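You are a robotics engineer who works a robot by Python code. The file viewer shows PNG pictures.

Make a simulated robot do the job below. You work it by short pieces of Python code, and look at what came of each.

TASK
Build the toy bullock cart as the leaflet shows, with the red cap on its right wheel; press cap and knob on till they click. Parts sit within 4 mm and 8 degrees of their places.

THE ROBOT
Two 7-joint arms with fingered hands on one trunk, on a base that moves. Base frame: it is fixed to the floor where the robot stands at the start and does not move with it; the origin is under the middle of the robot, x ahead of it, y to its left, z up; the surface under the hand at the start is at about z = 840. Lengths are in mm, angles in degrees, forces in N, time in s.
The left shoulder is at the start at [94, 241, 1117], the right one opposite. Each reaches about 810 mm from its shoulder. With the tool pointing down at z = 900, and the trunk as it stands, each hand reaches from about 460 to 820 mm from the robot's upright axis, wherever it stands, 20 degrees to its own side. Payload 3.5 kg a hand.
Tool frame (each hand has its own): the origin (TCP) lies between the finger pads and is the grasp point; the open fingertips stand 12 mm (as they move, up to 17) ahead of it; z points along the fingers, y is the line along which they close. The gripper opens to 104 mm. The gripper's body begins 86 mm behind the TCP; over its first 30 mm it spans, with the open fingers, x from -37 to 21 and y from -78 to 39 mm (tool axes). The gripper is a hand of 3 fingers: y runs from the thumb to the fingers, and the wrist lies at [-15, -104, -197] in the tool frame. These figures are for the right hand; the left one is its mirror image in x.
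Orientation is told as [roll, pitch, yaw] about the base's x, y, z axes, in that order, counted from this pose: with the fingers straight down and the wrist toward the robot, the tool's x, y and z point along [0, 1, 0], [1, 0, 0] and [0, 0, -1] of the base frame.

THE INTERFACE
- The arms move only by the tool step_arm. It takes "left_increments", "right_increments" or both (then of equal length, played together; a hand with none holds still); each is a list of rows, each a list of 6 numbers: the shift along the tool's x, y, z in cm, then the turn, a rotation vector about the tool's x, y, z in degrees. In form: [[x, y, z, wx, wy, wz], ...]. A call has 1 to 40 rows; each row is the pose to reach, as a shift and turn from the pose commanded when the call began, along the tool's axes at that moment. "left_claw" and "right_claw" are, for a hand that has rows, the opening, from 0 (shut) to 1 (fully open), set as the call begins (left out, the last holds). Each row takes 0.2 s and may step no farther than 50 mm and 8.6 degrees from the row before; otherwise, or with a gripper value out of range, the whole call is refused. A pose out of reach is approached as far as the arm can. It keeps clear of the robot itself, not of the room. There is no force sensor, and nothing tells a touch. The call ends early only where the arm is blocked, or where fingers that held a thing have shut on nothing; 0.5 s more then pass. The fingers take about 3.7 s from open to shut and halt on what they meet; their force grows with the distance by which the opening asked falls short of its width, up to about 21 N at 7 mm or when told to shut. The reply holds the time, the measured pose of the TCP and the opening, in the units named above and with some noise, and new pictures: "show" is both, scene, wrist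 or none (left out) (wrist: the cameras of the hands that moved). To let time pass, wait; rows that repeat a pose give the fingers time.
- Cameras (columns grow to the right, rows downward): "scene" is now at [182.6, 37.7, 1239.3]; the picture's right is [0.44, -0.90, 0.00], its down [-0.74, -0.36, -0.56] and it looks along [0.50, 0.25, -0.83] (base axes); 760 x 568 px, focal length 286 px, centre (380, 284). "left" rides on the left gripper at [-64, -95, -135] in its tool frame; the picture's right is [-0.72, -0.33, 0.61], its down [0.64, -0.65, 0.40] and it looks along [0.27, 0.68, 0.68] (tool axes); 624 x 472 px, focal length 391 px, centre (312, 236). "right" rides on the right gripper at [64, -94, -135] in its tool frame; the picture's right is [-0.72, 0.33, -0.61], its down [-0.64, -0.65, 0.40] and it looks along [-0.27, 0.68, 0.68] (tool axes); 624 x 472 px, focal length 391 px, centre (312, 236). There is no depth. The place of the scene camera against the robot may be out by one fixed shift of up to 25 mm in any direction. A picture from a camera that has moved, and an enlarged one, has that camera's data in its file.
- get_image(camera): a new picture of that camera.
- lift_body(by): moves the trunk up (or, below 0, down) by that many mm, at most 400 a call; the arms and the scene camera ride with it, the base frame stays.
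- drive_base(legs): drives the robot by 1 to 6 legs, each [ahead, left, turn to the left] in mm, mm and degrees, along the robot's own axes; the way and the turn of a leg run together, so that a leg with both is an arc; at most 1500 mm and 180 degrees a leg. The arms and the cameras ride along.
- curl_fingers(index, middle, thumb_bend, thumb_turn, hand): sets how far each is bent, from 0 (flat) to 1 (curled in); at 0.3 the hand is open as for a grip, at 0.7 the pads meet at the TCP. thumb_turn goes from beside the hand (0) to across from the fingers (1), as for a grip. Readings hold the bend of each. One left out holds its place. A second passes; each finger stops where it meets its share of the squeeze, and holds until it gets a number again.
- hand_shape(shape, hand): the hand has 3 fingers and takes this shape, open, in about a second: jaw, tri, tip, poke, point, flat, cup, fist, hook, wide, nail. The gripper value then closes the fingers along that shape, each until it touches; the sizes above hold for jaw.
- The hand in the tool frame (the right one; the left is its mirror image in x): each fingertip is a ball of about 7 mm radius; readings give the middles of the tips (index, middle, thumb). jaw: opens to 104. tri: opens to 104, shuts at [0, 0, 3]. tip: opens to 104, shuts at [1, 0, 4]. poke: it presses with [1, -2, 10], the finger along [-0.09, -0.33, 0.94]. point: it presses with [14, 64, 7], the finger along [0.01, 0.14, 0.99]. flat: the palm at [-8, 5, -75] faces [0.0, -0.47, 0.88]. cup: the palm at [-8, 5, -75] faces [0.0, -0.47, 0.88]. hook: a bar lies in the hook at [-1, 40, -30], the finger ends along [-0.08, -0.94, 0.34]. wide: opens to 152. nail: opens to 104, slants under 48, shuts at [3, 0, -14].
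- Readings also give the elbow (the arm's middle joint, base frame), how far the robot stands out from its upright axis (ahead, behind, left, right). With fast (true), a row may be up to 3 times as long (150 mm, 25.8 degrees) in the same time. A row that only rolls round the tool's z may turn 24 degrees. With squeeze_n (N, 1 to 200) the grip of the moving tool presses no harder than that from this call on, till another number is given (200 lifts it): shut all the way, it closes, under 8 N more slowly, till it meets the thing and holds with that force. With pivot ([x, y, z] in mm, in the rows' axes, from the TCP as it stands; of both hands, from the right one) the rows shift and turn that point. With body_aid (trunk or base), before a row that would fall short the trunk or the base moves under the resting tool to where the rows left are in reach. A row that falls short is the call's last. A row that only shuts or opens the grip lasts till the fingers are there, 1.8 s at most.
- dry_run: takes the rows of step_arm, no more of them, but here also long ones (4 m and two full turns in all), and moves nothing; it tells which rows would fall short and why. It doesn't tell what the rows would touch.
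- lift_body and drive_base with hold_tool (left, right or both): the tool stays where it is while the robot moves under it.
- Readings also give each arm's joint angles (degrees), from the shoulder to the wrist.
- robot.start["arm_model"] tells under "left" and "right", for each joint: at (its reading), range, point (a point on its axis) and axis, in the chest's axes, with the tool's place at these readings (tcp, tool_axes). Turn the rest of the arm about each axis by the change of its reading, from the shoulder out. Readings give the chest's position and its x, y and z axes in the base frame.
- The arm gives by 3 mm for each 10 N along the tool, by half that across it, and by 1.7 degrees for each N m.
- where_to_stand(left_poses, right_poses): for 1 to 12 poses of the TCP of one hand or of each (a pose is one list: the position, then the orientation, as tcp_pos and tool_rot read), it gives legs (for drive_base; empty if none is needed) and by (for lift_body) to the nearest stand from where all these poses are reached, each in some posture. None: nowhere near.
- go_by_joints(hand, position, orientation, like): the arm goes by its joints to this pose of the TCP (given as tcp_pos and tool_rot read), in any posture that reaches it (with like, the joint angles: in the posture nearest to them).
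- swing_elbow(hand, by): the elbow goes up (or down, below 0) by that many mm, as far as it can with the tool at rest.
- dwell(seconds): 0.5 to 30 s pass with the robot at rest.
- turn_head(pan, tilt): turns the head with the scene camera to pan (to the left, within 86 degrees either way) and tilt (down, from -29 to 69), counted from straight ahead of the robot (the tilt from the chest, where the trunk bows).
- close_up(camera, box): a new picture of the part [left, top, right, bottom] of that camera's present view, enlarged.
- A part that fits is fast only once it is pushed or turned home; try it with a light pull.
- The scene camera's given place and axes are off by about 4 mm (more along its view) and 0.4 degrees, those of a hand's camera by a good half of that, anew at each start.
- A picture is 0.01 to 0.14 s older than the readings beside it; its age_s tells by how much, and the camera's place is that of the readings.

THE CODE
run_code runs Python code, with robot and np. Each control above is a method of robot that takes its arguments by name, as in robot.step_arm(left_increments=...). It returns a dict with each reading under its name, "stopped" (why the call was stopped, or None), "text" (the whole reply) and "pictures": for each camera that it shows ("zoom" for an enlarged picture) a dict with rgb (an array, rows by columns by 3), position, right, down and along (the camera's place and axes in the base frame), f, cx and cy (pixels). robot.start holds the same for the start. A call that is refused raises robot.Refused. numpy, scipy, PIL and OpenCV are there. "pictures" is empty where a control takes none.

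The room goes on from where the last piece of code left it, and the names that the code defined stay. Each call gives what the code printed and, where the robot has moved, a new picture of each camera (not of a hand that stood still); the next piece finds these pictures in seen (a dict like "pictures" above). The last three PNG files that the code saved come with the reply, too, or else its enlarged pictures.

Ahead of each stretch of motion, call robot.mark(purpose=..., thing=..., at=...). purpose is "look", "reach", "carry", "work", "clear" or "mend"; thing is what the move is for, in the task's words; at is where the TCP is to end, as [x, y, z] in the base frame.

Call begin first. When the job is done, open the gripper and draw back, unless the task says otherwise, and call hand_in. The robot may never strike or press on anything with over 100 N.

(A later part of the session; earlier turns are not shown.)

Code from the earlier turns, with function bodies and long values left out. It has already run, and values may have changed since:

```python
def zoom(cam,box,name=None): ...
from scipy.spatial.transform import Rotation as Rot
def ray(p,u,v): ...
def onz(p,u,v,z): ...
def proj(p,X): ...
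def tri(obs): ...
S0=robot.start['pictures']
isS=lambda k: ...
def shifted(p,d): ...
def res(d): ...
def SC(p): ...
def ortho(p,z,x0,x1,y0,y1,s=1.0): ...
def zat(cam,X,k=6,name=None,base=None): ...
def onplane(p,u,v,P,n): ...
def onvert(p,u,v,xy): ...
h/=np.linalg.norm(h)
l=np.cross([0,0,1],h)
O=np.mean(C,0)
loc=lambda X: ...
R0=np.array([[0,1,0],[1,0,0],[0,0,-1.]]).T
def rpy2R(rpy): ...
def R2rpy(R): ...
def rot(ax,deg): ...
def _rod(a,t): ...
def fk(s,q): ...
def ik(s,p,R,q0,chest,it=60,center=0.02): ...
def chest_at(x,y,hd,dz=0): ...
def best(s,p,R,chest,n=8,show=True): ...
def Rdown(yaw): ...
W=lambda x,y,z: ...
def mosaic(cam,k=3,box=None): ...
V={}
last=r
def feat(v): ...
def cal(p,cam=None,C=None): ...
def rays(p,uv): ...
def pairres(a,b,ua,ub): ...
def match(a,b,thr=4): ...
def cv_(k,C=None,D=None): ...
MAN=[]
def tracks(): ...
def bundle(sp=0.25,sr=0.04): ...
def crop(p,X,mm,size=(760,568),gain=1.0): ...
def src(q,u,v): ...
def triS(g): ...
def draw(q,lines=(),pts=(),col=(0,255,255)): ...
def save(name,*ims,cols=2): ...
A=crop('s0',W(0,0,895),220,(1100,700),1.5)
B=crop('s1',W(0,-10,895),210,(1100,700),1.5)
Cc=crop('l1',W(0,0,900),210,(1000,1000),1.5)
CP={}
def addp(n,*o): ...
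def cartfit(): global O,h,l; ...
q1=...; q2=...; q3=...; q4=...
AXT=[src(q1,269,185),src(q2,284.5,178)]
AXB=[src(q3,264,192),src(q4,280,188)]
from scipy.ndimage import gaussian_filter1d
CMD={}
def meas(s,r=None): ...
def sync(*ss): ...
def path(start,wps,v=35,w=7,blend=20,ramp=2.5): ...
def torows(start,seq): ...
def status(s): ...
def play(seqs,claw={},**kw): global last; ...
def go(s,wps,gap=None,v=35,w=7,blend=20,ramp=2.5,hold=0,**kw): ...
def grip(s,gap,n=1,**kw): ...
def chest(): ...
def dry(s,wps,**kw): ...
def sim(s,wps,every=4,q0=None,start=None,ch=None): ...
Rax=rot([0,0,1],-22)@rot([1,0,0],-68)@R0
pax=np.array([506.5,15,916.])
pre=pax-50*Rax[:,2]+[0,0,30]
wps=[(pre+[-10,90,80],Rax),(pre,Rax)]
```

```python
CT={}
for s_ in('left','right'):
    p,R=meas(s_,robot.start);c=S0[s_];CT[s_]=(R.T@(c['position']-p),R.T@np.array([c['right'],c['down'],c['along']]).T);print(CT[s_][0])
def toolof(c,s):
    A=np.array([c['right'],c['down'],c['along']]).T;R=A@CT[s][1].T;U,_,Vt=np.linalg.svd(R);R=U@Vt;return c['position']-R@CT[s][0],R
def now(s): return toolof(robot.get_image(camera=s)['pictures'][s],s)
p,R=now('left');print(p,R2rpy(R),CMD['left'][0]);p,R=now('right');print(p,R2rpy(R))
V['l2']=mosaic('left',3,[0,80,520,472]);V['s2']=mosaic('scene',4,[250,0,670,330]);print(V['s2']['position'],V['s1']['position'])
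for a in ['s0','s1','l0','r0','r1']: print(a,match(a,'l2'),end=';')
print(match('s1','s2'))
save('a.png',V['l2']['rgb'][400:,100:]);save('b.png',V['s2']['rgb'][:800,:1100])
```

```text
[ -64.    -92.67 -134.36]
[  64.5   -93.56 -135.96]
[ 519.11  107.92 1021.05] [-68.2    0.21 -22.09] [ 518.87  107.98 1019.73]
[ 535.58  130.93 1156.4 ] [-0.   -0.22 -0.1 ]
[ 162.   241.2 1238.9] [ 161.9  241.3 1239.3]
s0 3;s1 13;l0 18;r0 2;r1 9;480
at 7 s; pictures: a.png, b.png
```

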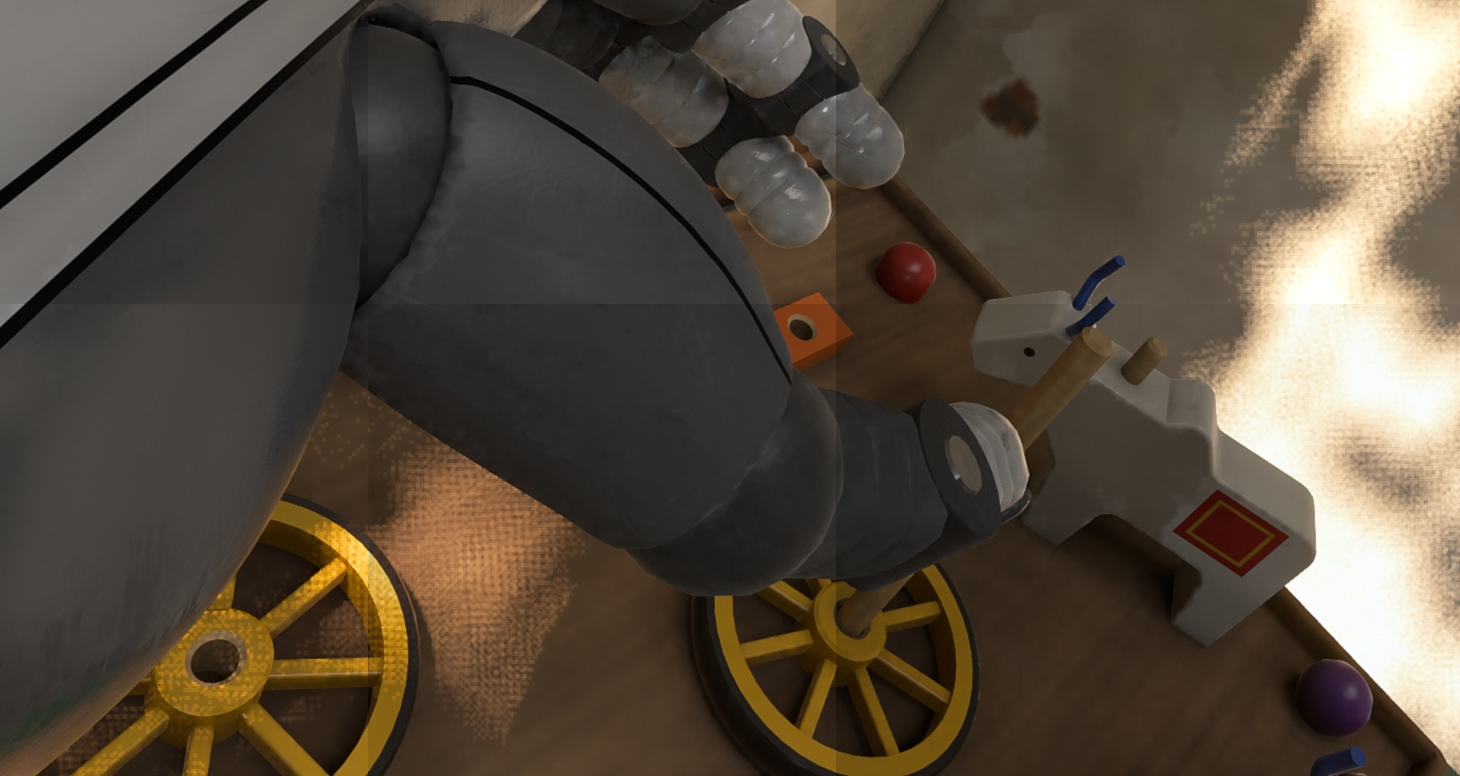

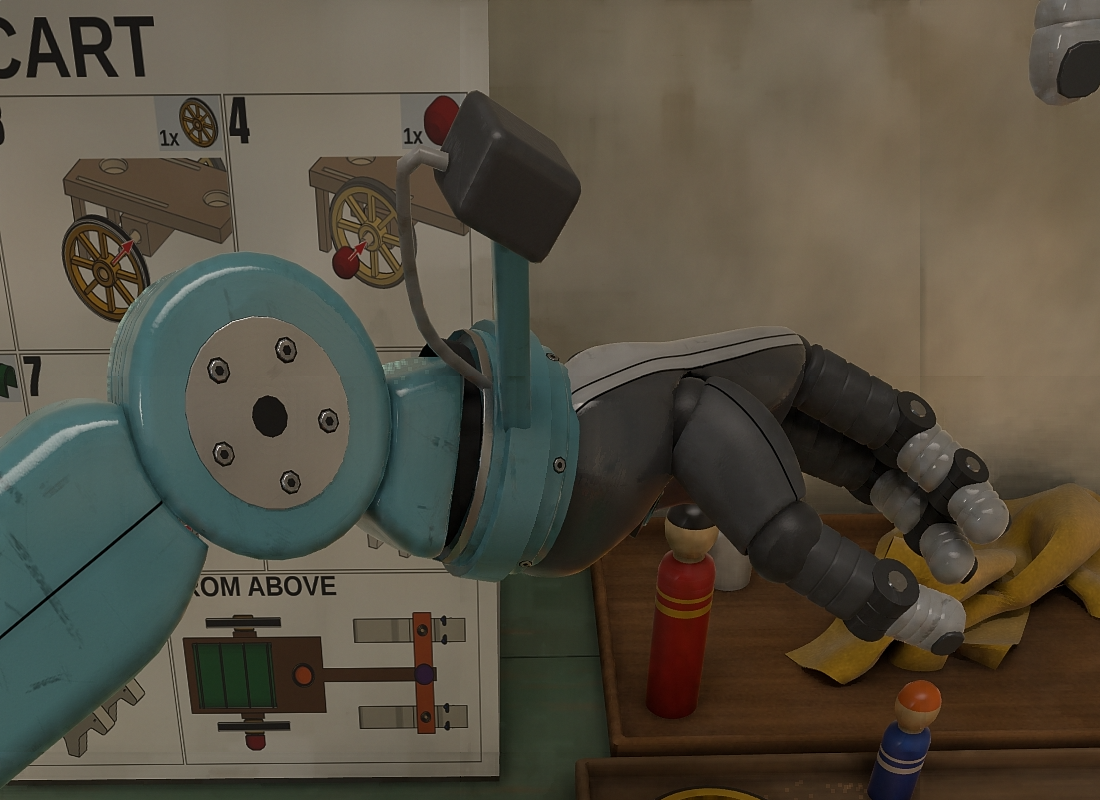

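```python
MAN[:]=list(CP.values())+[AXT+[('l2',1196,743)],AXB]
q1=crop('s1',[480,-90,895],170,(900,800),1.4);q2=crop('s0',[480,-90,895],170,(900,800),1.4);save('a.png',q1);save('b.png',q2)
X=bundle()
```

```text
tracks 1412 median 0.16295006117479896
scene [ -5.24   5.68 -11.55   1.9   -1.44   2.7    0.1   -0.32   0.11] +- [1.74 1.03 2.95 0.91 1.66 2.56 0.07 0.07 0.06]
left [ 0.    0.    0.   -1.46  0.91 -2.09  0.08 -0.01 -0.16] +- [0.   0.   0.   0.79 1.36 0.81 0.07 0.08 0.06]
right [ 0.    0.    0.   -1.13 -0.44  5.28  0.05 -0.13  0.05] +- [0.   0.   0.   1.05 1.13 0.92 0.1  0.1  0.08]
  l0 [-0.12 -0.07  0.12 -0.02  0.    0.  ] 450 0.2
  l1 [ 0.12  0.09 -0.06  0.02 -0.01 -0.  ] 568 0.21
  l2 [-0.02 -0.03 -0.02 -0.    0.01 -0.01] 36 0.78
  r0 [ 0.16  0.07  0.04  0.02 -0.03 -0.  ] 59 0.2
  r1 [-0.13 -0.07 -0.07 -0.01  0.03  0.  ] 312 0.27
  s0 [ 0.02  0.04 -0.02  0.01 -0.01 -0.01] 499 0.21
  s1 [ 0.02 -0.02  0.12  0.    0.02  0.  ] 1088 0.12
  s2 [-0.05 -0.02 -0.11 -0.   -0.01  0.01] 403 0.08
at 7 s; pictures: a.png, b.png
```

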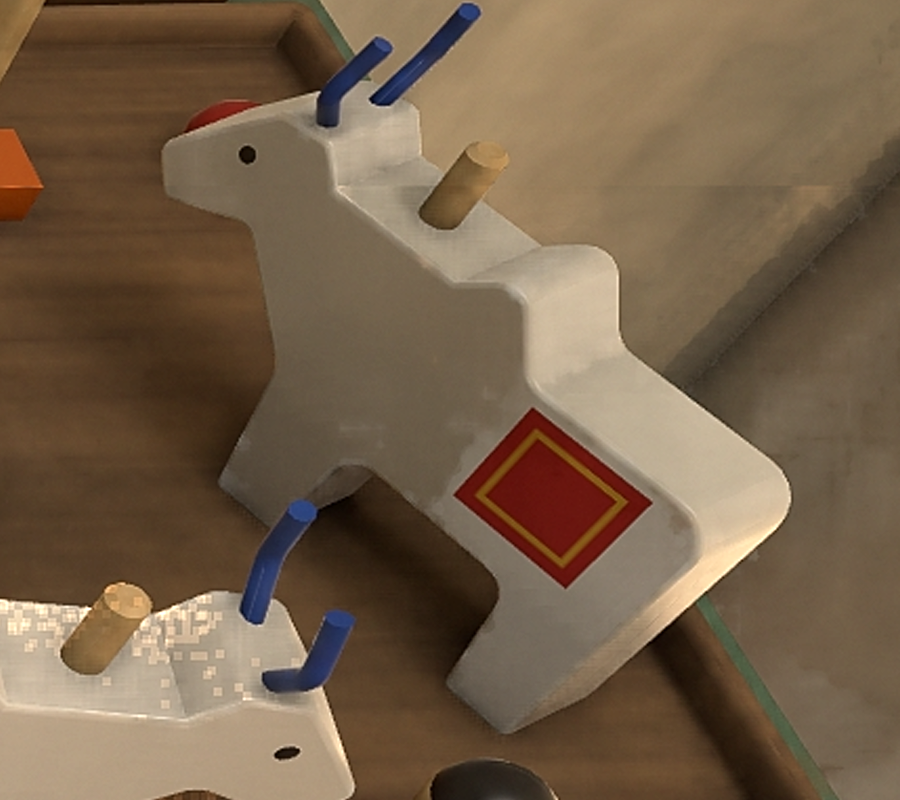

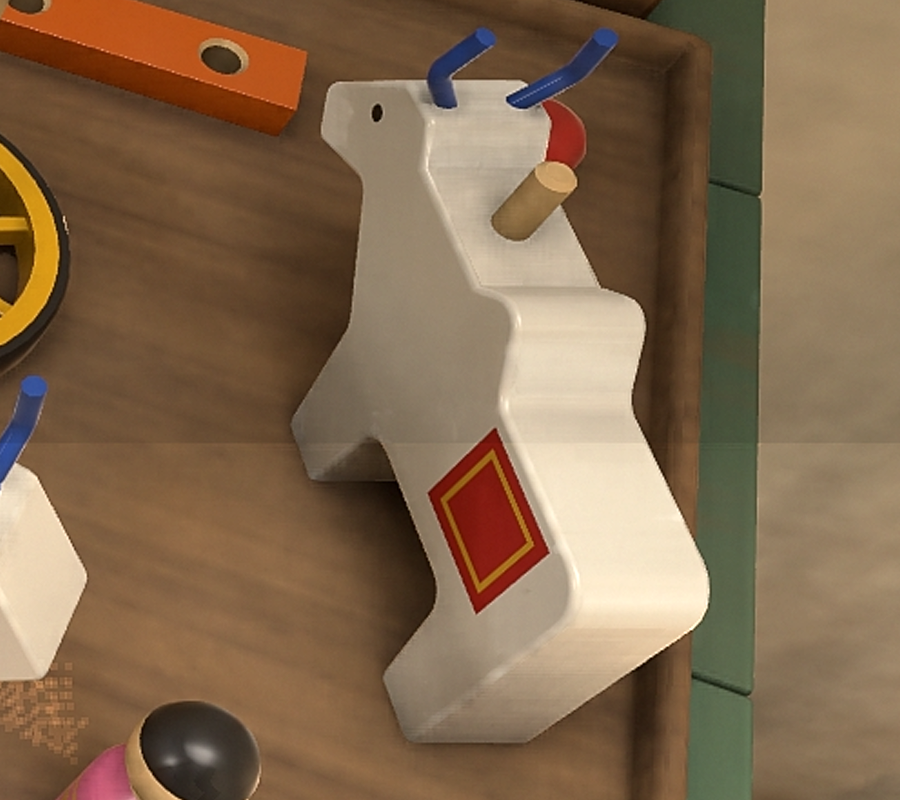

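```python
B2={}
for n,a,b,c in [('eye',(248,154),(377,112),(1029,352)),('TF',(533,407),(497,428),(1219,489)),('TR',(652,502),(549,553),(1288,538)),('BR',(566,589),(476,614),(1243,577)),('BF',(454,495),(428,493),(1175,529)),('peg',(487,157),(556,179),(1156,347)),('hL',(382,45),(485,36),(1110,301)),('hR',(470,10),(606,37),(1119,261)),('yc1',(13,129),(307,52),(819,292)),('yc2',(43,186),(297,109),(854,333))]:
    B2[n]=[src(q1,*a),src(q2,*b),('l2',c[0]+100,c[1]+400)]
B2['foot']=[src(q1,446,685),src(q2,383,681)];B2['foot2']=[src(q1,218,483),src(q2,290,425)]
MAN+=list(B2.values())
X=bundle()
for n,g in B2.items():print(n,*triS(g))
def circ(c,n,r,k=40):
    n=np.array(n,float);n/=np.linalg.norm(n);a=np.cross(n,[0.3,0.5,0.8]);a/=np.linalg.norm(a);b=np.cross(n,a);t=np.linspace(0,2*np.pi,k)
    return np.array(c)+r*(np.outer(np.cos(t),a)+np.outer(np.sin(t),b))
def tipdraw(k,s,T,mm=110,size=(600,500)):
    p,R=T;q=crop(k,p,mm,size,1.4);return draw(q,[circ(p+R@t,p+R@t-q['position'],7) for t in np.array(last[s+'_fingertips'])])
CT['left']=(np.array([-64.2,-94.6,-135.]),CT['left'][1]);CT['right']=(np.array([64.2,-94.4,-135.]),CT['right'][1])
T=toolof(V['l2'],'left');print(T[0],meas('left')[0])
save('a.png',tipdraw('l2','left',T),tipdraw('s2','left',T),tipdraw('l2','left',meas('left')),tipdraw('s2','left',meas('left')))
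```

```text
tracks 1424 median 0.16600869695175036
scene [ -5.08   5.69 -11.72   2.18  -1.37   2.52   0.09  -0.33   0.09] +- [1.72 0.99 2.88 0.9  1.62 2.49 0.07 0.07 0.06]
left [ 0.    0.    0.   -1.3   0.83 -2.08  0.06 -0.01 -0.17] +- [0.   0.   0.   0.77 1.35 0.81 0.06 0.08 0.06]
right [ 0.    0.    0.   -1.11 -0.4   5.44  0.05 -0.14  0.03] +- [0.   0.   0.   1.04 1.12 0.91 0.1  0.1  0.08]
  l0 [-0.09 -0.08  0.11 -0.02 -0.    0.  ] 450 0.2
  l1 [ 0.1   0.09 -0.05  0.02 -0.01 -0.  ] 568 0.21
  l2 [-0.03 -0.02 -0.02  0.    0.01 -0.01] 46 0.68
  r0 [ 0.17  0.07  0.04  0.02 -0.03 -0.  ] 59 0.19
  r1 [-0.14 -0.07 -0.08 -0.01  0.03  0.  ] 312 0.28
  s0 [ 0.03  0.04 -0.02  0.01 -0.01 -0.01] 511 0.2
  s1 [ 0.02 -0.01  0.12 -0.    0.02  0.  ] 1100 0.12
  s2 [-0.05 -0.04 -0.1  -0.   -0.01  0.  ] 403 0.08
eye [533.5  -62.48 908.35] [0.1, 0.06, 0.08]
TF [469.22 -93.29 904.41] [0.21, 0.12, 0.17]
TR [ 446.39 -104.39  903.79] [0.25, 0.06, 0.29]
BR [ 446.04 -104.22  880.74] [0.16, 0.06, 0.22]
BF [469.14 -93.18 881.08] [0.39, 0.27, 0.65]
peg [510.19 -87.73 927.26] [0.07, 0.09, 0.04]
hL [526.13 -67.34 939.82] [0.17, 0.19, 0.27]
hR [535.65 -87.29 939.96] [0.24, 0.02, 0.24]
yc1 [603.59 -62.32 856.37] [0.15, 0.09, 0.21]
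yc2 [583.98 -62.84 856.54] [0.1, 0.03, 0.1]
foot [ 449.09 -103.86  846.65] [0.45, 0.45]
foot2 [502.51 -77.96 846.9 ] [0.32, 0.32]
[ 520.7   106.71 1020.62] [ 519.3  105.9 1019.5]
at 7 s; pictures: a.png
```

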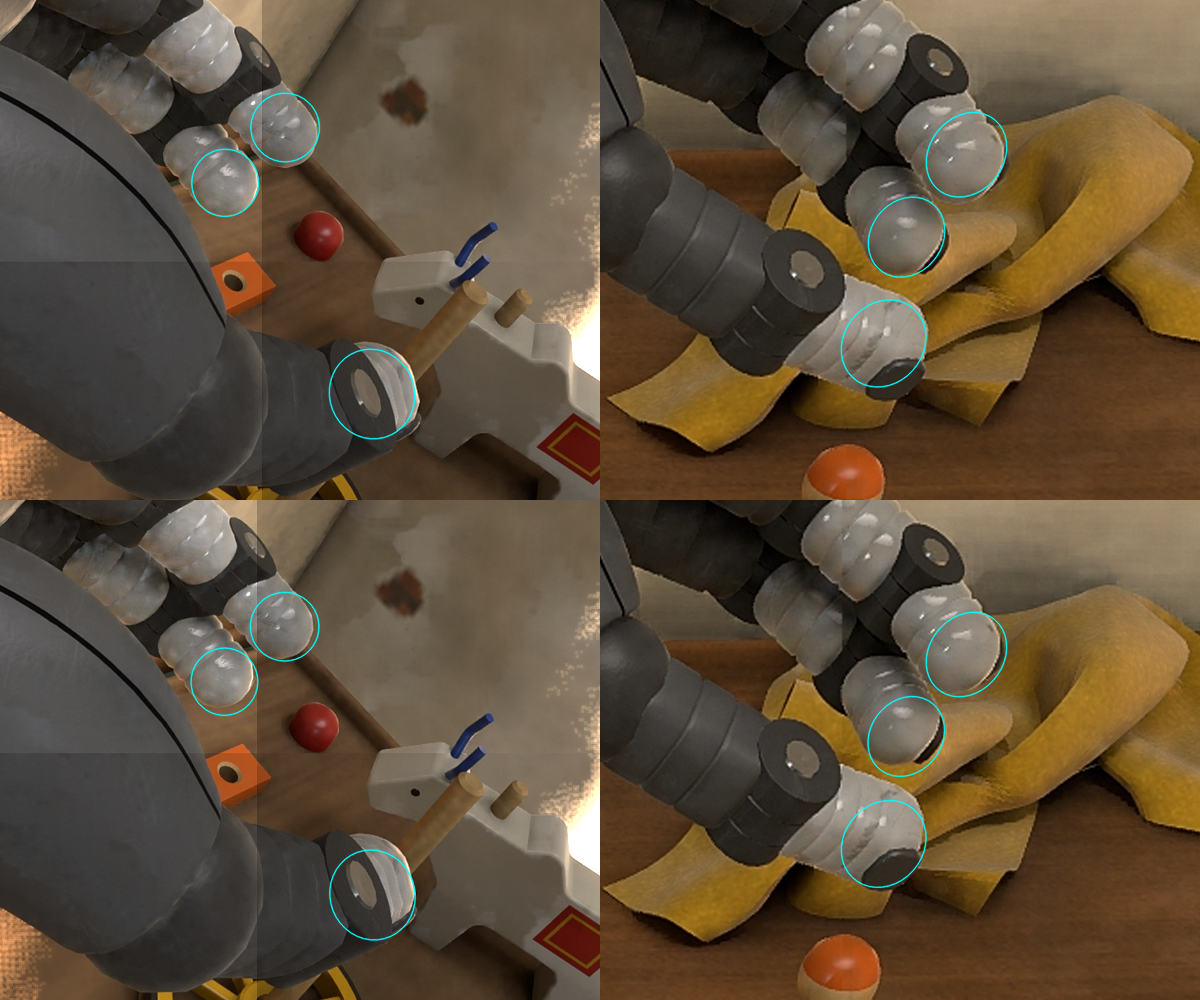

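```python
def meas(s,r=None): return now(s)
def status(s):
    p,R=meas(s);pc,Rc=CMD[s]
    print(s,p,R2rpy(R),'read',last[s+'_tcp_pos'],'err',p-pc,Rot.from_matrix(R@Rc.T).as_rotvec(degrees=True),'gap',last[s+'_finger_gap'],'\n    q',last[s+'_joint angles'],'elbow',last[s+'_elbow'],'tips',last[s+'_fingertips'])
sync()
print(triS(AXT),triS(AXB))
last=robot.swing_elbow(hand='left',by=90);status('left')
axc=(triS(AXT)[0]+triS(AXB)[0])/2;axc[2]=915
pax=axc-2.0*Rax[:,2]
go('left',[(pax-32*Rax[:,2]+[0,0,12],Rax)],v=30)
```

```text
(array([507.26,  16.21, 982.11]), [0.04, 0.04]) (array([507.06,  16.29, 862.45]), [0.09, 0.09])
left [ 520.78  106.92 1020.82] [-68.21   0.21 -21.96] read [519.4, 106.2, 1019.7] err [0.08 0.21 0.19] [0.   0.01 0.13] gap 41.6 
    q [94.6, 21.1, -86.8, 87.2, 104.3, -19.0, 54.4] elbow [355.0, 560.3, 1080.9] tips [[-6.6, 28.3, 3.6], [11.4, 28.2, 4.4], [0.2, -29.0, 3.0]]
left [519.91  47.72 938.75] [-67.94  -0.16 -21.75] read [517.5, 48.2, 939.0] err [ 0.94  2.24 -0.98] [-0.   -0.17  0.25] gap 41.6 
    q [84.6, 9.6, -87.4, 75.2, 100.4, -14.2, 48.2] elbow [352.6, 502.0, 1028.5] tips [[-6.6, 28.3, 3.6], [11.4, 28.2, 4.4], [0.2, -29.0, 3.0]]
at 10 s; pictures: scene, left
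```

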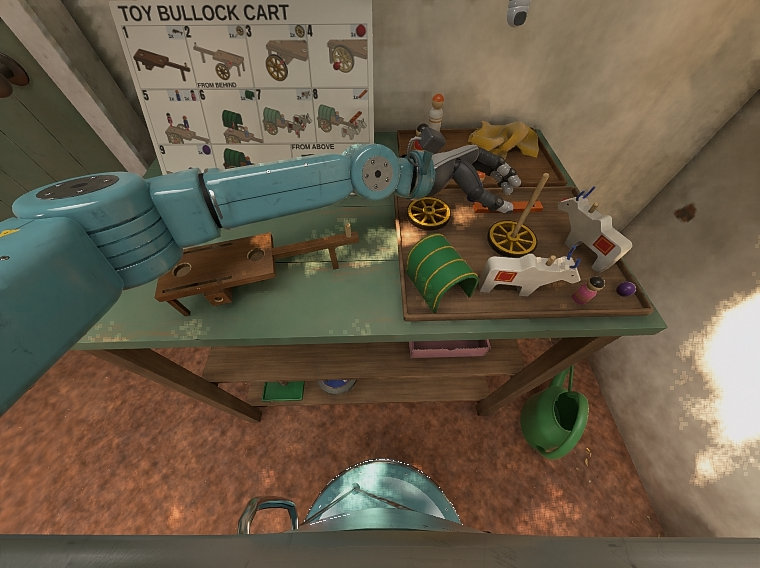

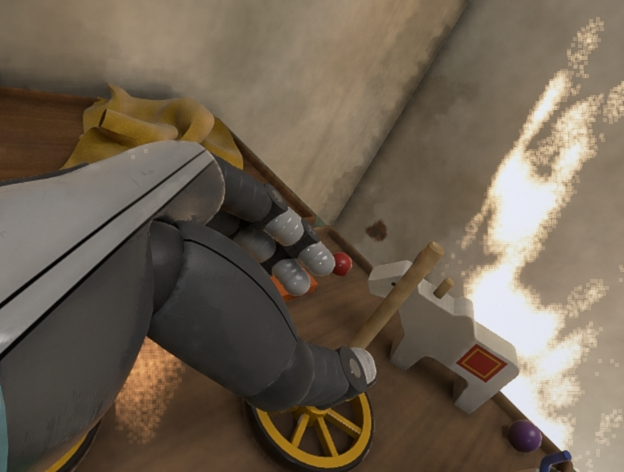

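```python
V['l3']=mosaic('left',3,[0,80,624,472]);V['s3']=mosaic('scene',6,[440,140,640,300])
for a in ['s0','s1','l0','l2','r0','r1']: print(a,match(a,'l3'),end=';')
print(match('s1','s3'),V['s3']['position'])
P3=[triS(g)[0] for g in B2.values()]
at,ab=triS(AXT)[0],triS(AXB)[0]
q=crop('l3',[490,-60,905],230,(1000,900),1.4);save('a.png',draw(q,[circ(at,[0,0,1],4.1)],P3))
T=now('left')
save('b.png',tipdraw('l3','left',T),tipdraw('s3','left',T))
print('axle in tool',T[1].T@(at-T[0]),T[1].T@(ab-T[0]))
```

```text
s0 1;s1 6;l0 6;l2 89;r0 0;r1 1;67 [ 161.6  241.3 1239.7]
axle in tool [-52.94   0.05  15.18] [57.96 -0.49 60.12]
at 10 s; pictures: a.png, b.png
```

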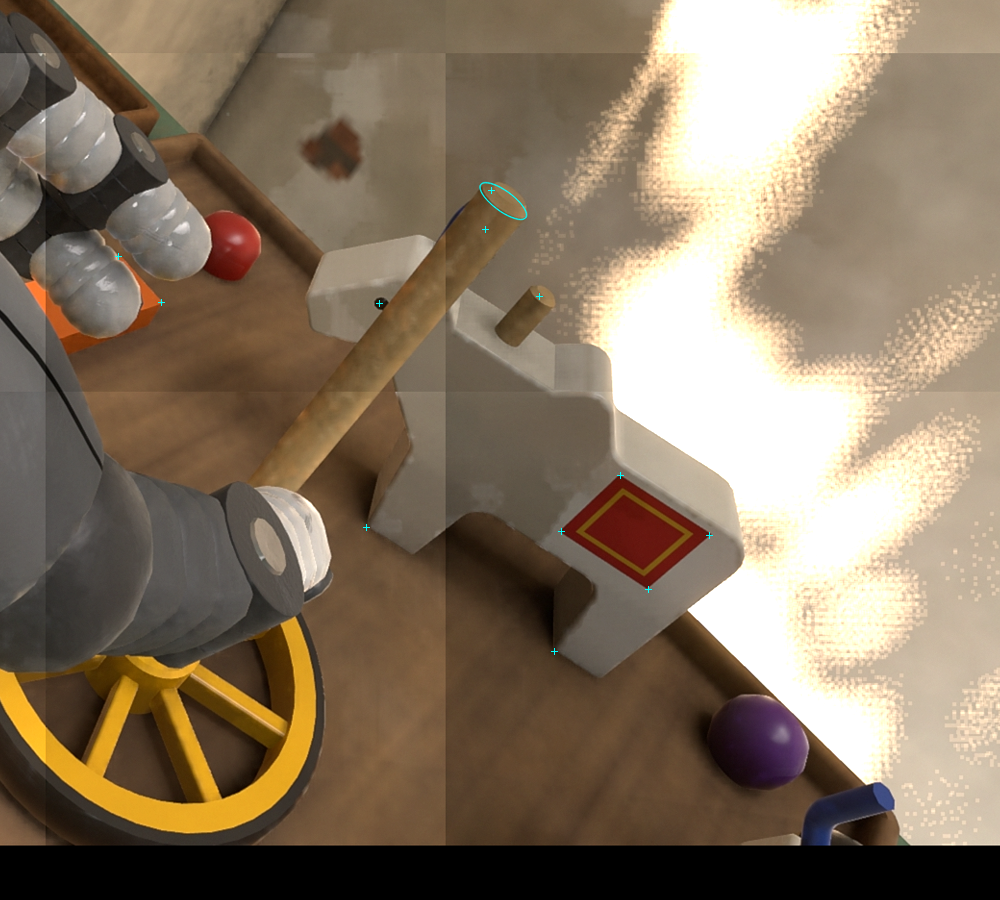

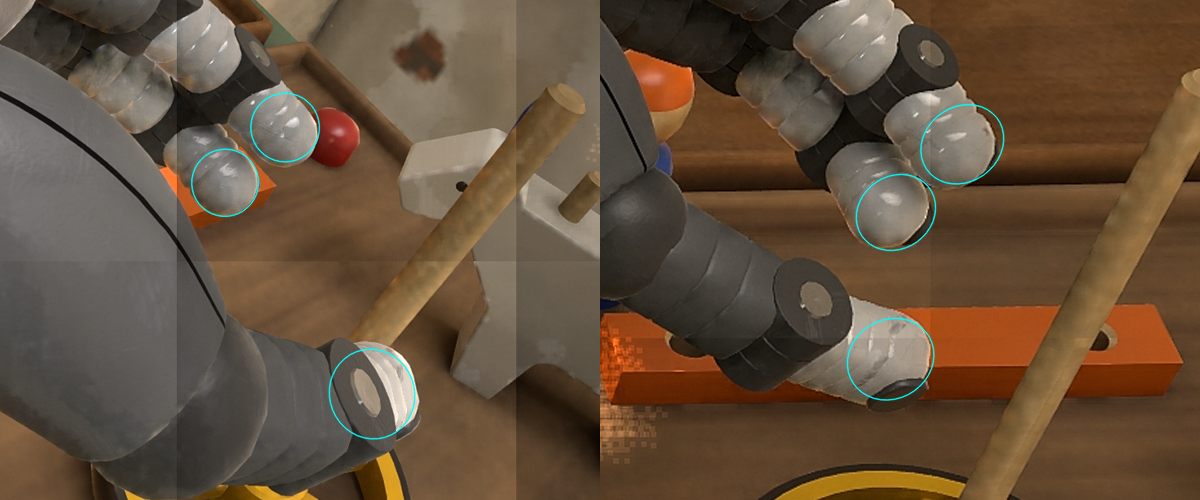

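```python
sync('left');pax=axc-1.7*Rax[:,2]+0.4*Rax[:,1]
go('left',[(pax-12*Rax[:,2],Rax),(pax,Rax)],gap=30,v=18,blend=10)
p,R=now('left');print(R.T@(axc-p))
if abs((R.T@(axc-p))[1])<2 and abs((R.T@(axc-p))[2]-1.7)<1.6: grip('left',0,squeeze_n=16)
```

```text
left [509.49  17.21 915.83] [-68.14  -0.23 -22.33] read [507.9, 17.7, 914.5] err [ 1.36 -0.36  0.19] [-0.22 -0.16 -0.33] gap 30.9 
    q [83.6, 4.3, -90.5, 70.6, 101.7, -11.0, 46.5] elbow [349.4, 478.1, 1018.8] tips [[-5.8, 22.3, 4.0], [10.4, 22.3, 4.2], [0.3, -22.9, 3.7]]
[ 0.1  -1.79  1.95]
left [509.76  17.46 915.9 ] [-68.12  -0.23 -22.31] read [508.1, 17.9, 914.4] err [ 1.64 -0.1   0.26] [-0.2  -0.17 -0.31] gap 2.5 
    q [83.6, 4.3, -90.6, 70.7, 101.7, -11.0, 46.6] elbow [349.4, 478.1, 1018.8] tips [[-6.0, 7.7, 3.8], [11.2, 5.9, 3.0], [-0.3, -9.3, 3.3]]
at 14 s; pictures: scene, left
```

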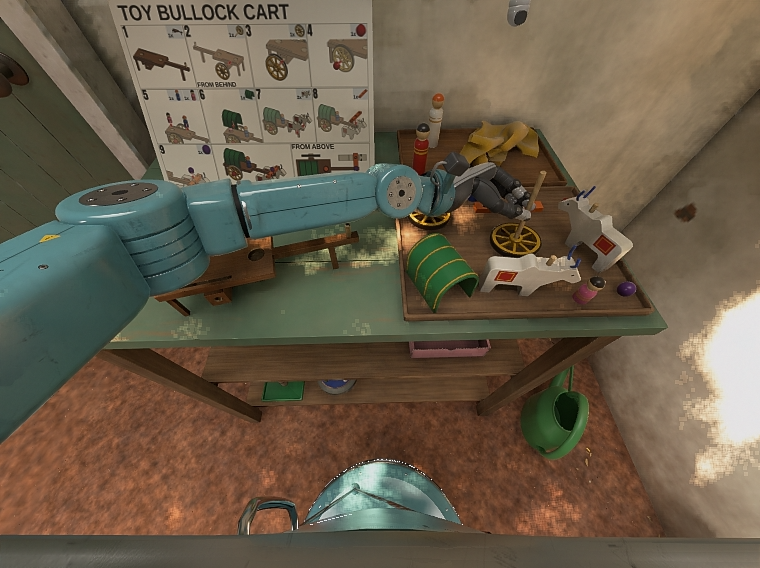

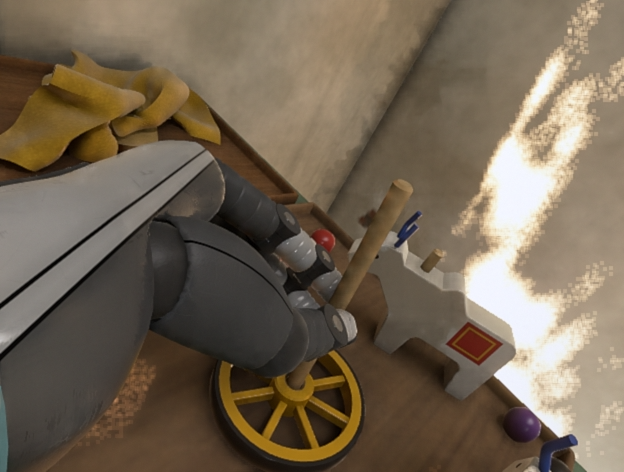

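```python
NV=[0]
def snap(cam,X,mm,k=None,size=(760,568),gain=1.3):
    p=robot.get_image(camera=cam)['pictures'][cam];hd=last['robot x, y, heading'][2];p['hd']=hd;c=cal(p,cam);u,v=proj(c,X);px=mm*c['f']/((np.array(X)-c['position'])@c['along']);py=px*size[1]/size[0]
    k=k or int(np.clip(np.ceil(size[0]/px),2,6));NV[0]+=1;key=cam[0]+'_%d'%NV[0]
    V[key]=mosaic(cam,k,[u-px/2-1,v-py/2-1,u+px/2+2,v+py/2+2]);V[key]['hd']=hd if abs(hd)>3 else 0
    return crop(key,X,mm,size,gain)
q1=snap('scene',axc,150,size=(900,1000));q2=snap('left',axc,130,size=(900,1000));save('a.png',q1);save('b.png',q2)
```

```text
at 14 s; pictures: a.png, b.png
```

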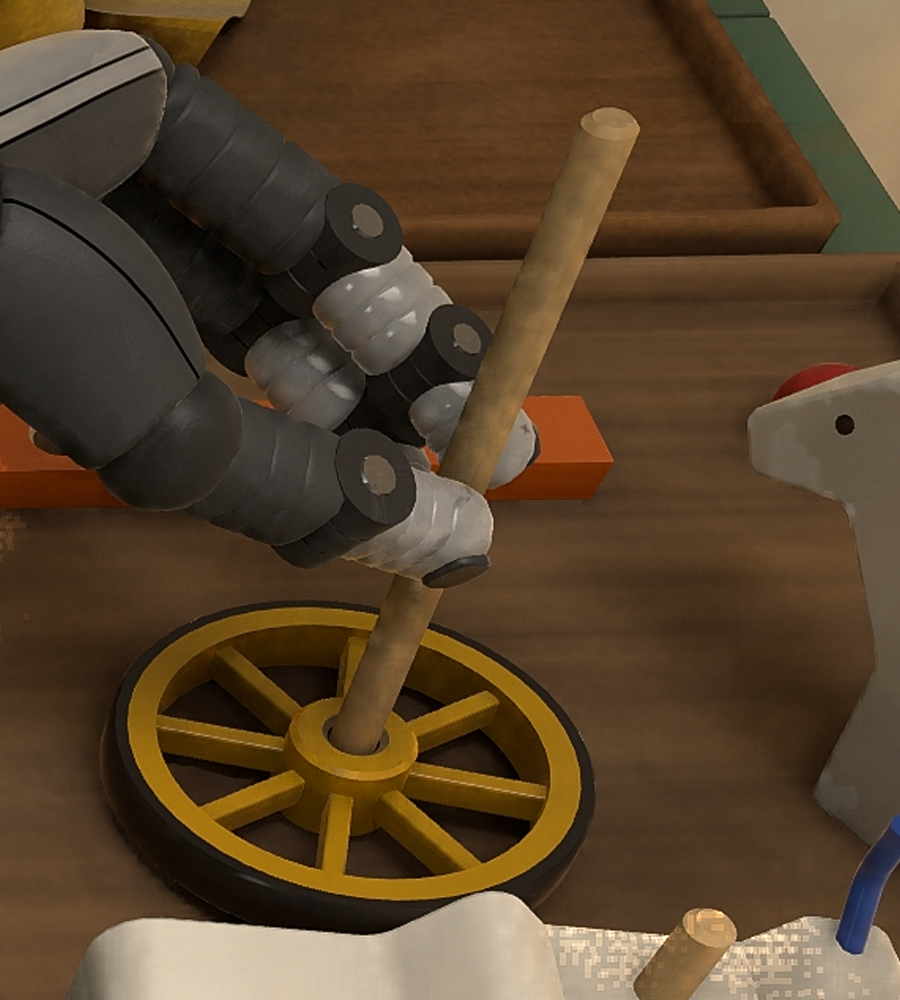

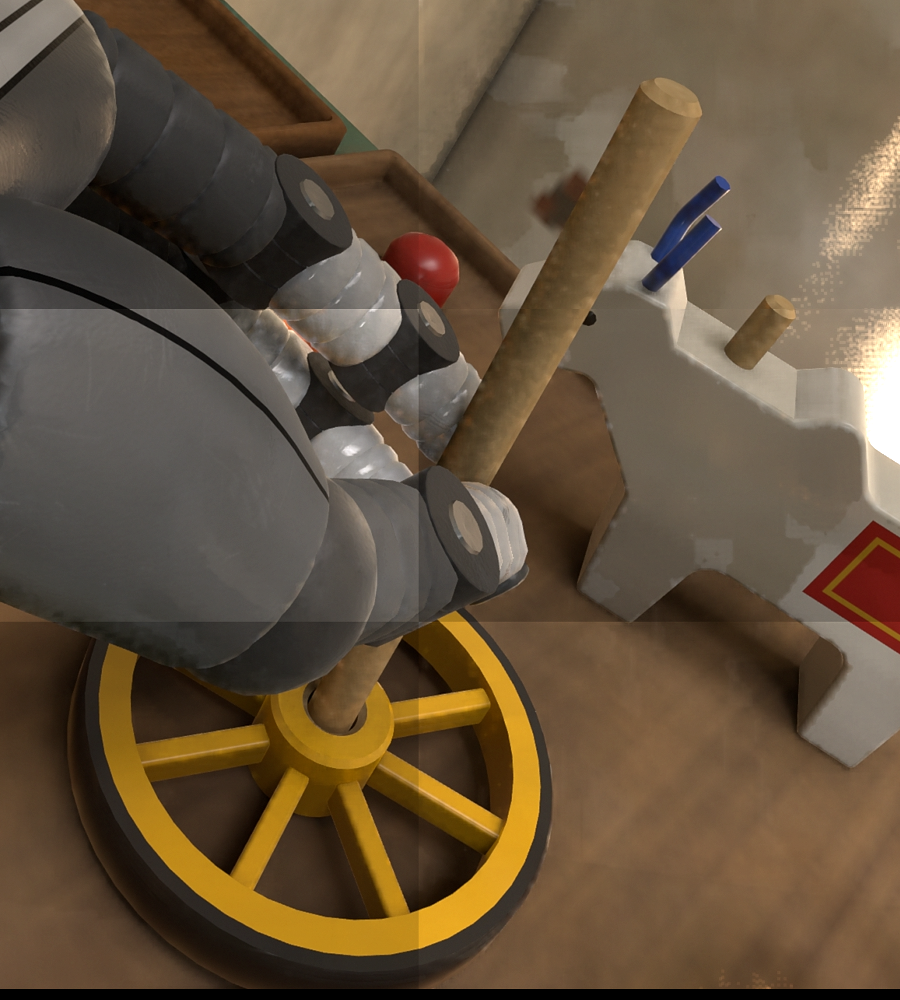

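```python
def intool(s,X):
    p,R=now(s);return R.T@(np.array(X)-p)
t,e1=tri([(q1,610,125),(q2,671,99)]);b,e2=tri([(q1,355,736),(q2,336,708)]);print(t,e1,b,e2,np.linalg.norm(t-b))
tt,bt=intool('left',t),intool('left',b);print(tt,bt,(tt-bt)/np.linalg.norm(tt-bt))
ref=[src(q2,671,99),src(q2,336,708)]
robot.mark(purpose='carry',thing='wheel with axle',at=[float(a) for a in W(-7,135,882)])
sync('left');p,R=CMD['left']
go('left',[(p+[0,0,35],R),(p+[15,70,75],R)],v=25)
q2=snap('left',now('left')[0],150,size=(900,1000));p,R=now('left');save('a.png',draw(q2,[circ(p+R@tt,R@(tt-bt),4.1),circ(p+R@bt,R@(tt-bt),6)]))
```

```text
[512.71  19.08 982.14] [0.2, 0.2] [503.59  12.23 862.92] [0.62, 0.62] 119.76705440292751
[-60.48   2.38 -27.11] [46.48 -3.94 26.4 ] [-0.89  0.05 -0.45]
left [522.73  87.87 990.39] [-68.06  -0.11 -22.29] read [522.5, 87.0, 990.3] err [-2.03  0.41 -0.51] [0.1  0.09 0.02] gap 2.3 
    q [91.1, 17.2, -86.9, 83.1, 103.4, -17.5, 51.2] elbow [353.9, 544.3, 1062.9] tips [[-6.0, 7.7, 3.8], [11.2, 6.3, 3.7], [-0.3, -9.3, 3.3]]
at 15 s; pictures: scene, left, a.png
```

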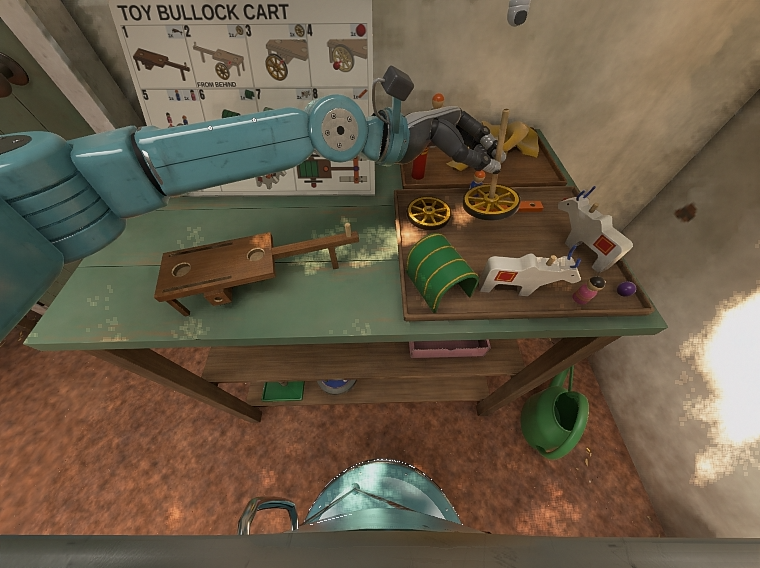

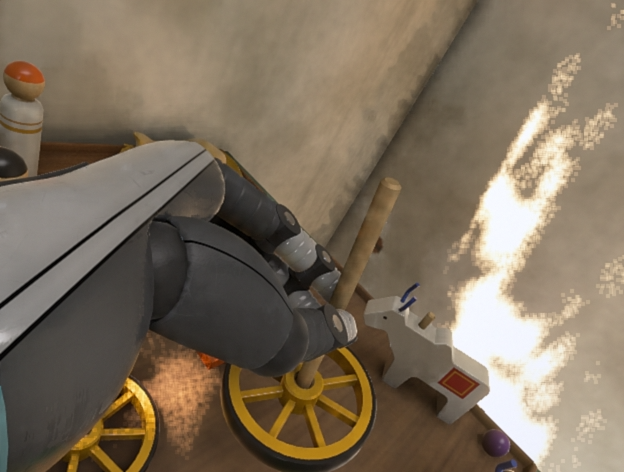

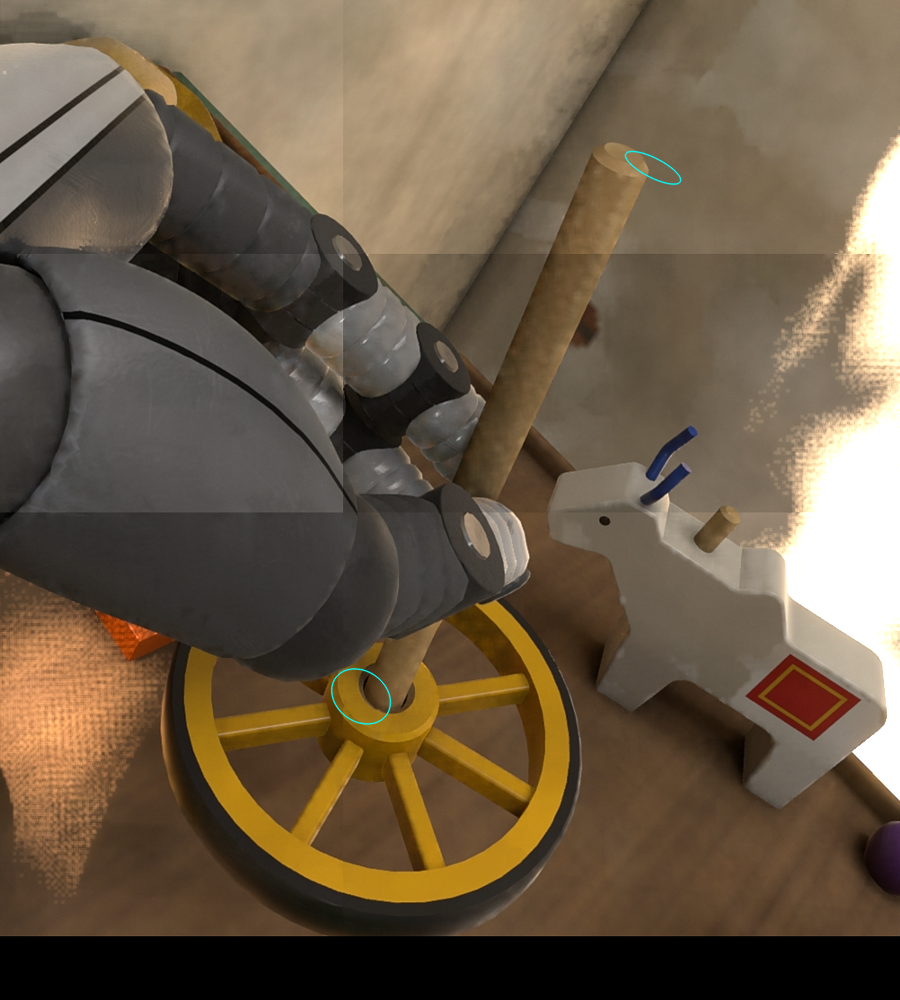

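```python
q1=snap('scene',p,150,size=(900,1000));save('a.png',q1)
```

```text
at 15 s; pictures: a.png
```

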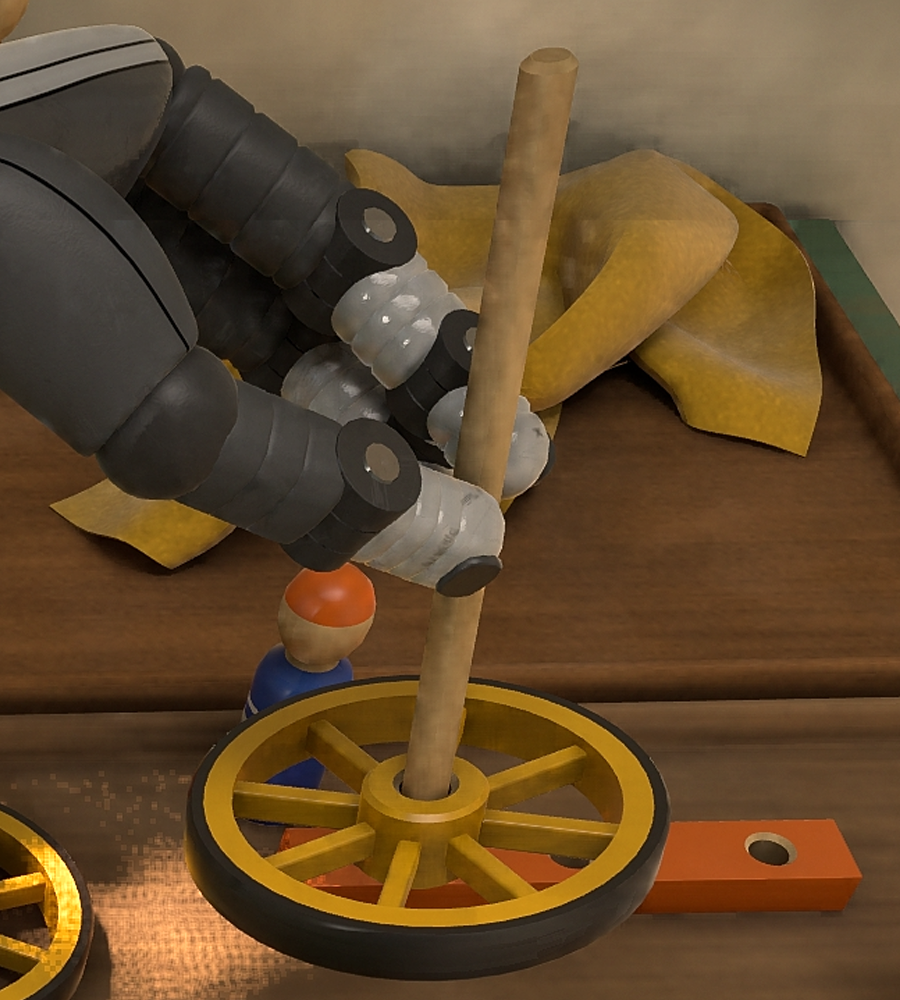

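```python
t,e1=tri([(q1,548,64),(q2,619,162)]);b,e2=tri([(q1,426,782),(q2,387,694)]);print(t,e1,b,e2,np.linalg.norm(t-b))
tt,bt=intool('left',t),intool('left',b);a_t=(tt-bt)/np.linalg.norm(tt-bt);print(tt,bt,a_t)
import io,contextlib
with contextlib.redirect_stdout(io.StringIO()) as f_: cartfit()
print('\n'.join(x for x in f_.getvalue().split('\n') if x[:2] in('ti','ah','fo','hR','hF','RL','FR','[4')))
def unit(v): v=np.array(v,float);return v/np.linalg.norm(v)
def align(a,b,a2,b2):
    def F(u,v): u=unit(u);w=unit(np.cross(u,v));return np.stack([u,np.cross(w,u),w],1)
    return F(b,b2)@F(a,a2).T
zA=O[2]-25.0
Rins=align(a_t,-l,[0,1,0],h);print(Rins)
tip0=W(-7.2,72,zA+0);pins=tip0-Rins@tt;print(pins,'wheel outer',pins+Rins@(bt-15*a_t))
sync('left');p,R=CMD['left']
Rm=Rot.from_rotvec(Rot.from_matrix(Rins@R.T).as_rotvec()*0.35).as_matrix()@R
wps=[([520,240,1005],Rm),(pins+[-5,-20,90],Rins),(pins+[0,0,15],Rins)]
sim('left',wps,2);dry('left',wps)
```

```text
[ 528.59   93.65 1055.85] [0.22, 0.22] [514.04  78.08 939.14] [0.59, 0.59] 118.6489942904912
[-57.89   3.35 -31.48] [42.92 -4.43 30.61] [-0.85  0.07 -0.52]
tilt 0.3614222115572834
[413.05 479.38 907.8 ] 15.240391651740747
RL [-76.9   39.43 907.53] [0.07, 0.15, 0.1]
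FR [ 76.92 -39.62 908.13] [0.35, 0.35]
FRb [ 77.17 -40.19 897.53] [0.17, 0.17]
hR [-47.2   -0.33 907.95] [0.06, 0.01, 0.05]
hF [ 54.41  -0.28 908.45] [0.11, 0.1, 0.05]
ah [ -7.2  -45.95 882.89] [0.06, 0.05, 0.08]
foot [-66.67 -33.97 842.86] [0.04, 0.04]
[[ 0.83  0.2   0.51]
 [ 0.17 -0.98  0.1 ]
 [ 0.52  0.   -0.85]]
[544.44 521.63 886.35] wheel outer [609.58 540.38 882.8 ]
0 [523.  97. 991.] [ 89.  18. -83.  84. 101. -21.  49.] e0.0 m41 elb [ 354.  549. 1055.] wr [ 499.  310. 1055.]
2 [522. 140. 995.] [ 88.  24. -77.  87. 100. -31.  40.] e0.0 m47 elb [ 346.  577. 1055.] wr [ 502.  346. 1080.]
4 [ 521.  192. 1000.] [ 89.  29. -72.  91.  99. -41.  29.] e0.0 m52 elb [ 336.  606. 1061.] wr [ 503.  386. 1110.]
6 [ 520.  244. 1004.] [ 89.  35. -68.  94.  98. -49.  18.] e0.0 m50 elb [ 324.  632. 1069.] wr [ 498.  423. 1136.]
8 [524. 292. 999.] [ 89.  39. -65.  96.  97. -55.   7.] e0.0 m48 elb [ 311.  653. 1072.] wr [ 493.  455. 1150.]
10 [527. 341. 994.] [ 89.  44. -64.  99.  95. -59.  -5.] e0.0 m45 elb [ 295.  674. 1076.] wr [ 483.  484. 1160.]
12 [531. 389. 989.] [ 88.  50. -62. 102.  93. -61. -17.] e0.0 m42 elb [ 276.  696. 1079.] wr [ 470.  514. 1164.]
14 [535. 437. 983.] [ 87.  56. -61. 106.  91. -61. -29.] e0.0 m38 elb [ 251.  718. 1080.] wr [ 454.  543. 1163.]
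16 [538. 486. 978.] [ 84.  63. -60. 109.  89. -59. -43.] e0.0 m35 elb [ 221.  739. 1082.] wr [ 436.  575. 1156.]
18 [542. 513. 933.] [ 77.  67. -61. 109.  87. -52. -52.] e0.0 m35 elb [ 201.  749. 1070.] wr [ 433.  597. 1109.]
20 [544. 522. 901.] [ 73.  67. -62. 107.  87. -48. -55.] e0.0 m37 elb [ 195.  750. 1060.] wr [ 435.  606. 1077.]
21 rows: every row is in reach
left fingertips at the last pose, as now bent (base frame): [[541.0, 512.0, 897.0], [554.0, 517.0, 906.0], [542.0, 530.0, 901.0]]
at 15 s; pictures: scene
```

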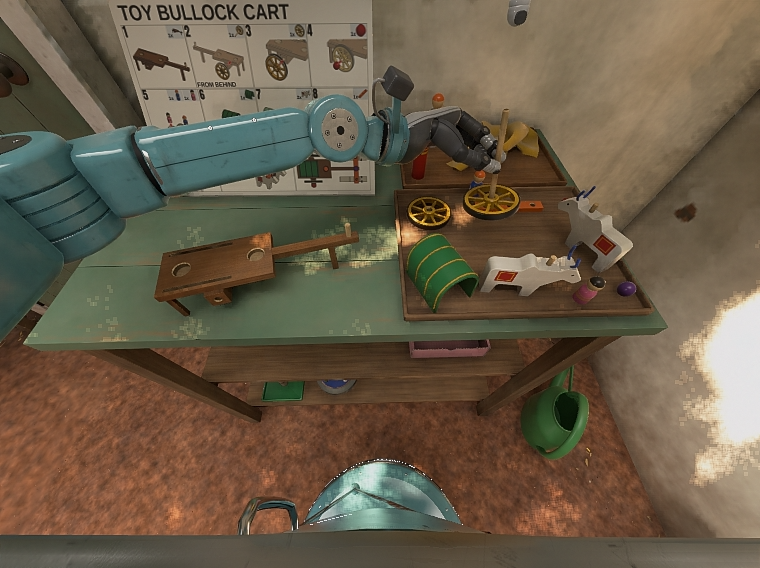

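```python
pins=W(-7.2,68,zA)-Rins@tt
wps=[([520,240,1005],Rm),(pins+[-5,-20,90],Rins),(pins+[0,0,12],Rins)]
go('left',wps,blend=30)
p,R=now('left')
q1=snap('scene',p-20*l,190,size=(1100,900));q2=snap('left',p-10*l,200,size=(1100,1000))
for n,q in(('a.png',q1),('b.png',q2)): save(n,draw(q,[circ(p+R@tt,R@(tt-bt),4.1),circ(p+R@bt,R@(tt-bt),6)],[triS(g)[0] for g in CP.values()]))
```

```text
left [539.53 520.45 900.67] [ 31.32   0.16 -78.66] read [539.7, 520.3, 900.1] err [-1.06 -0.13  2.32] [ 0.1   0.34 -0.14] gap 1.4 
    q [90.8, 69.6, -84.3, 107.8, 91.3, -40.2, -54.2] elbow [195.2, 753.7, 1093.6] tips [[-4.3, 8.1, 3.3], [12.2, 5.2, 2.5], [-0.3, -9.3, 3.3]]
at 20 s; pictures: scene, left, a.png, b.png
```

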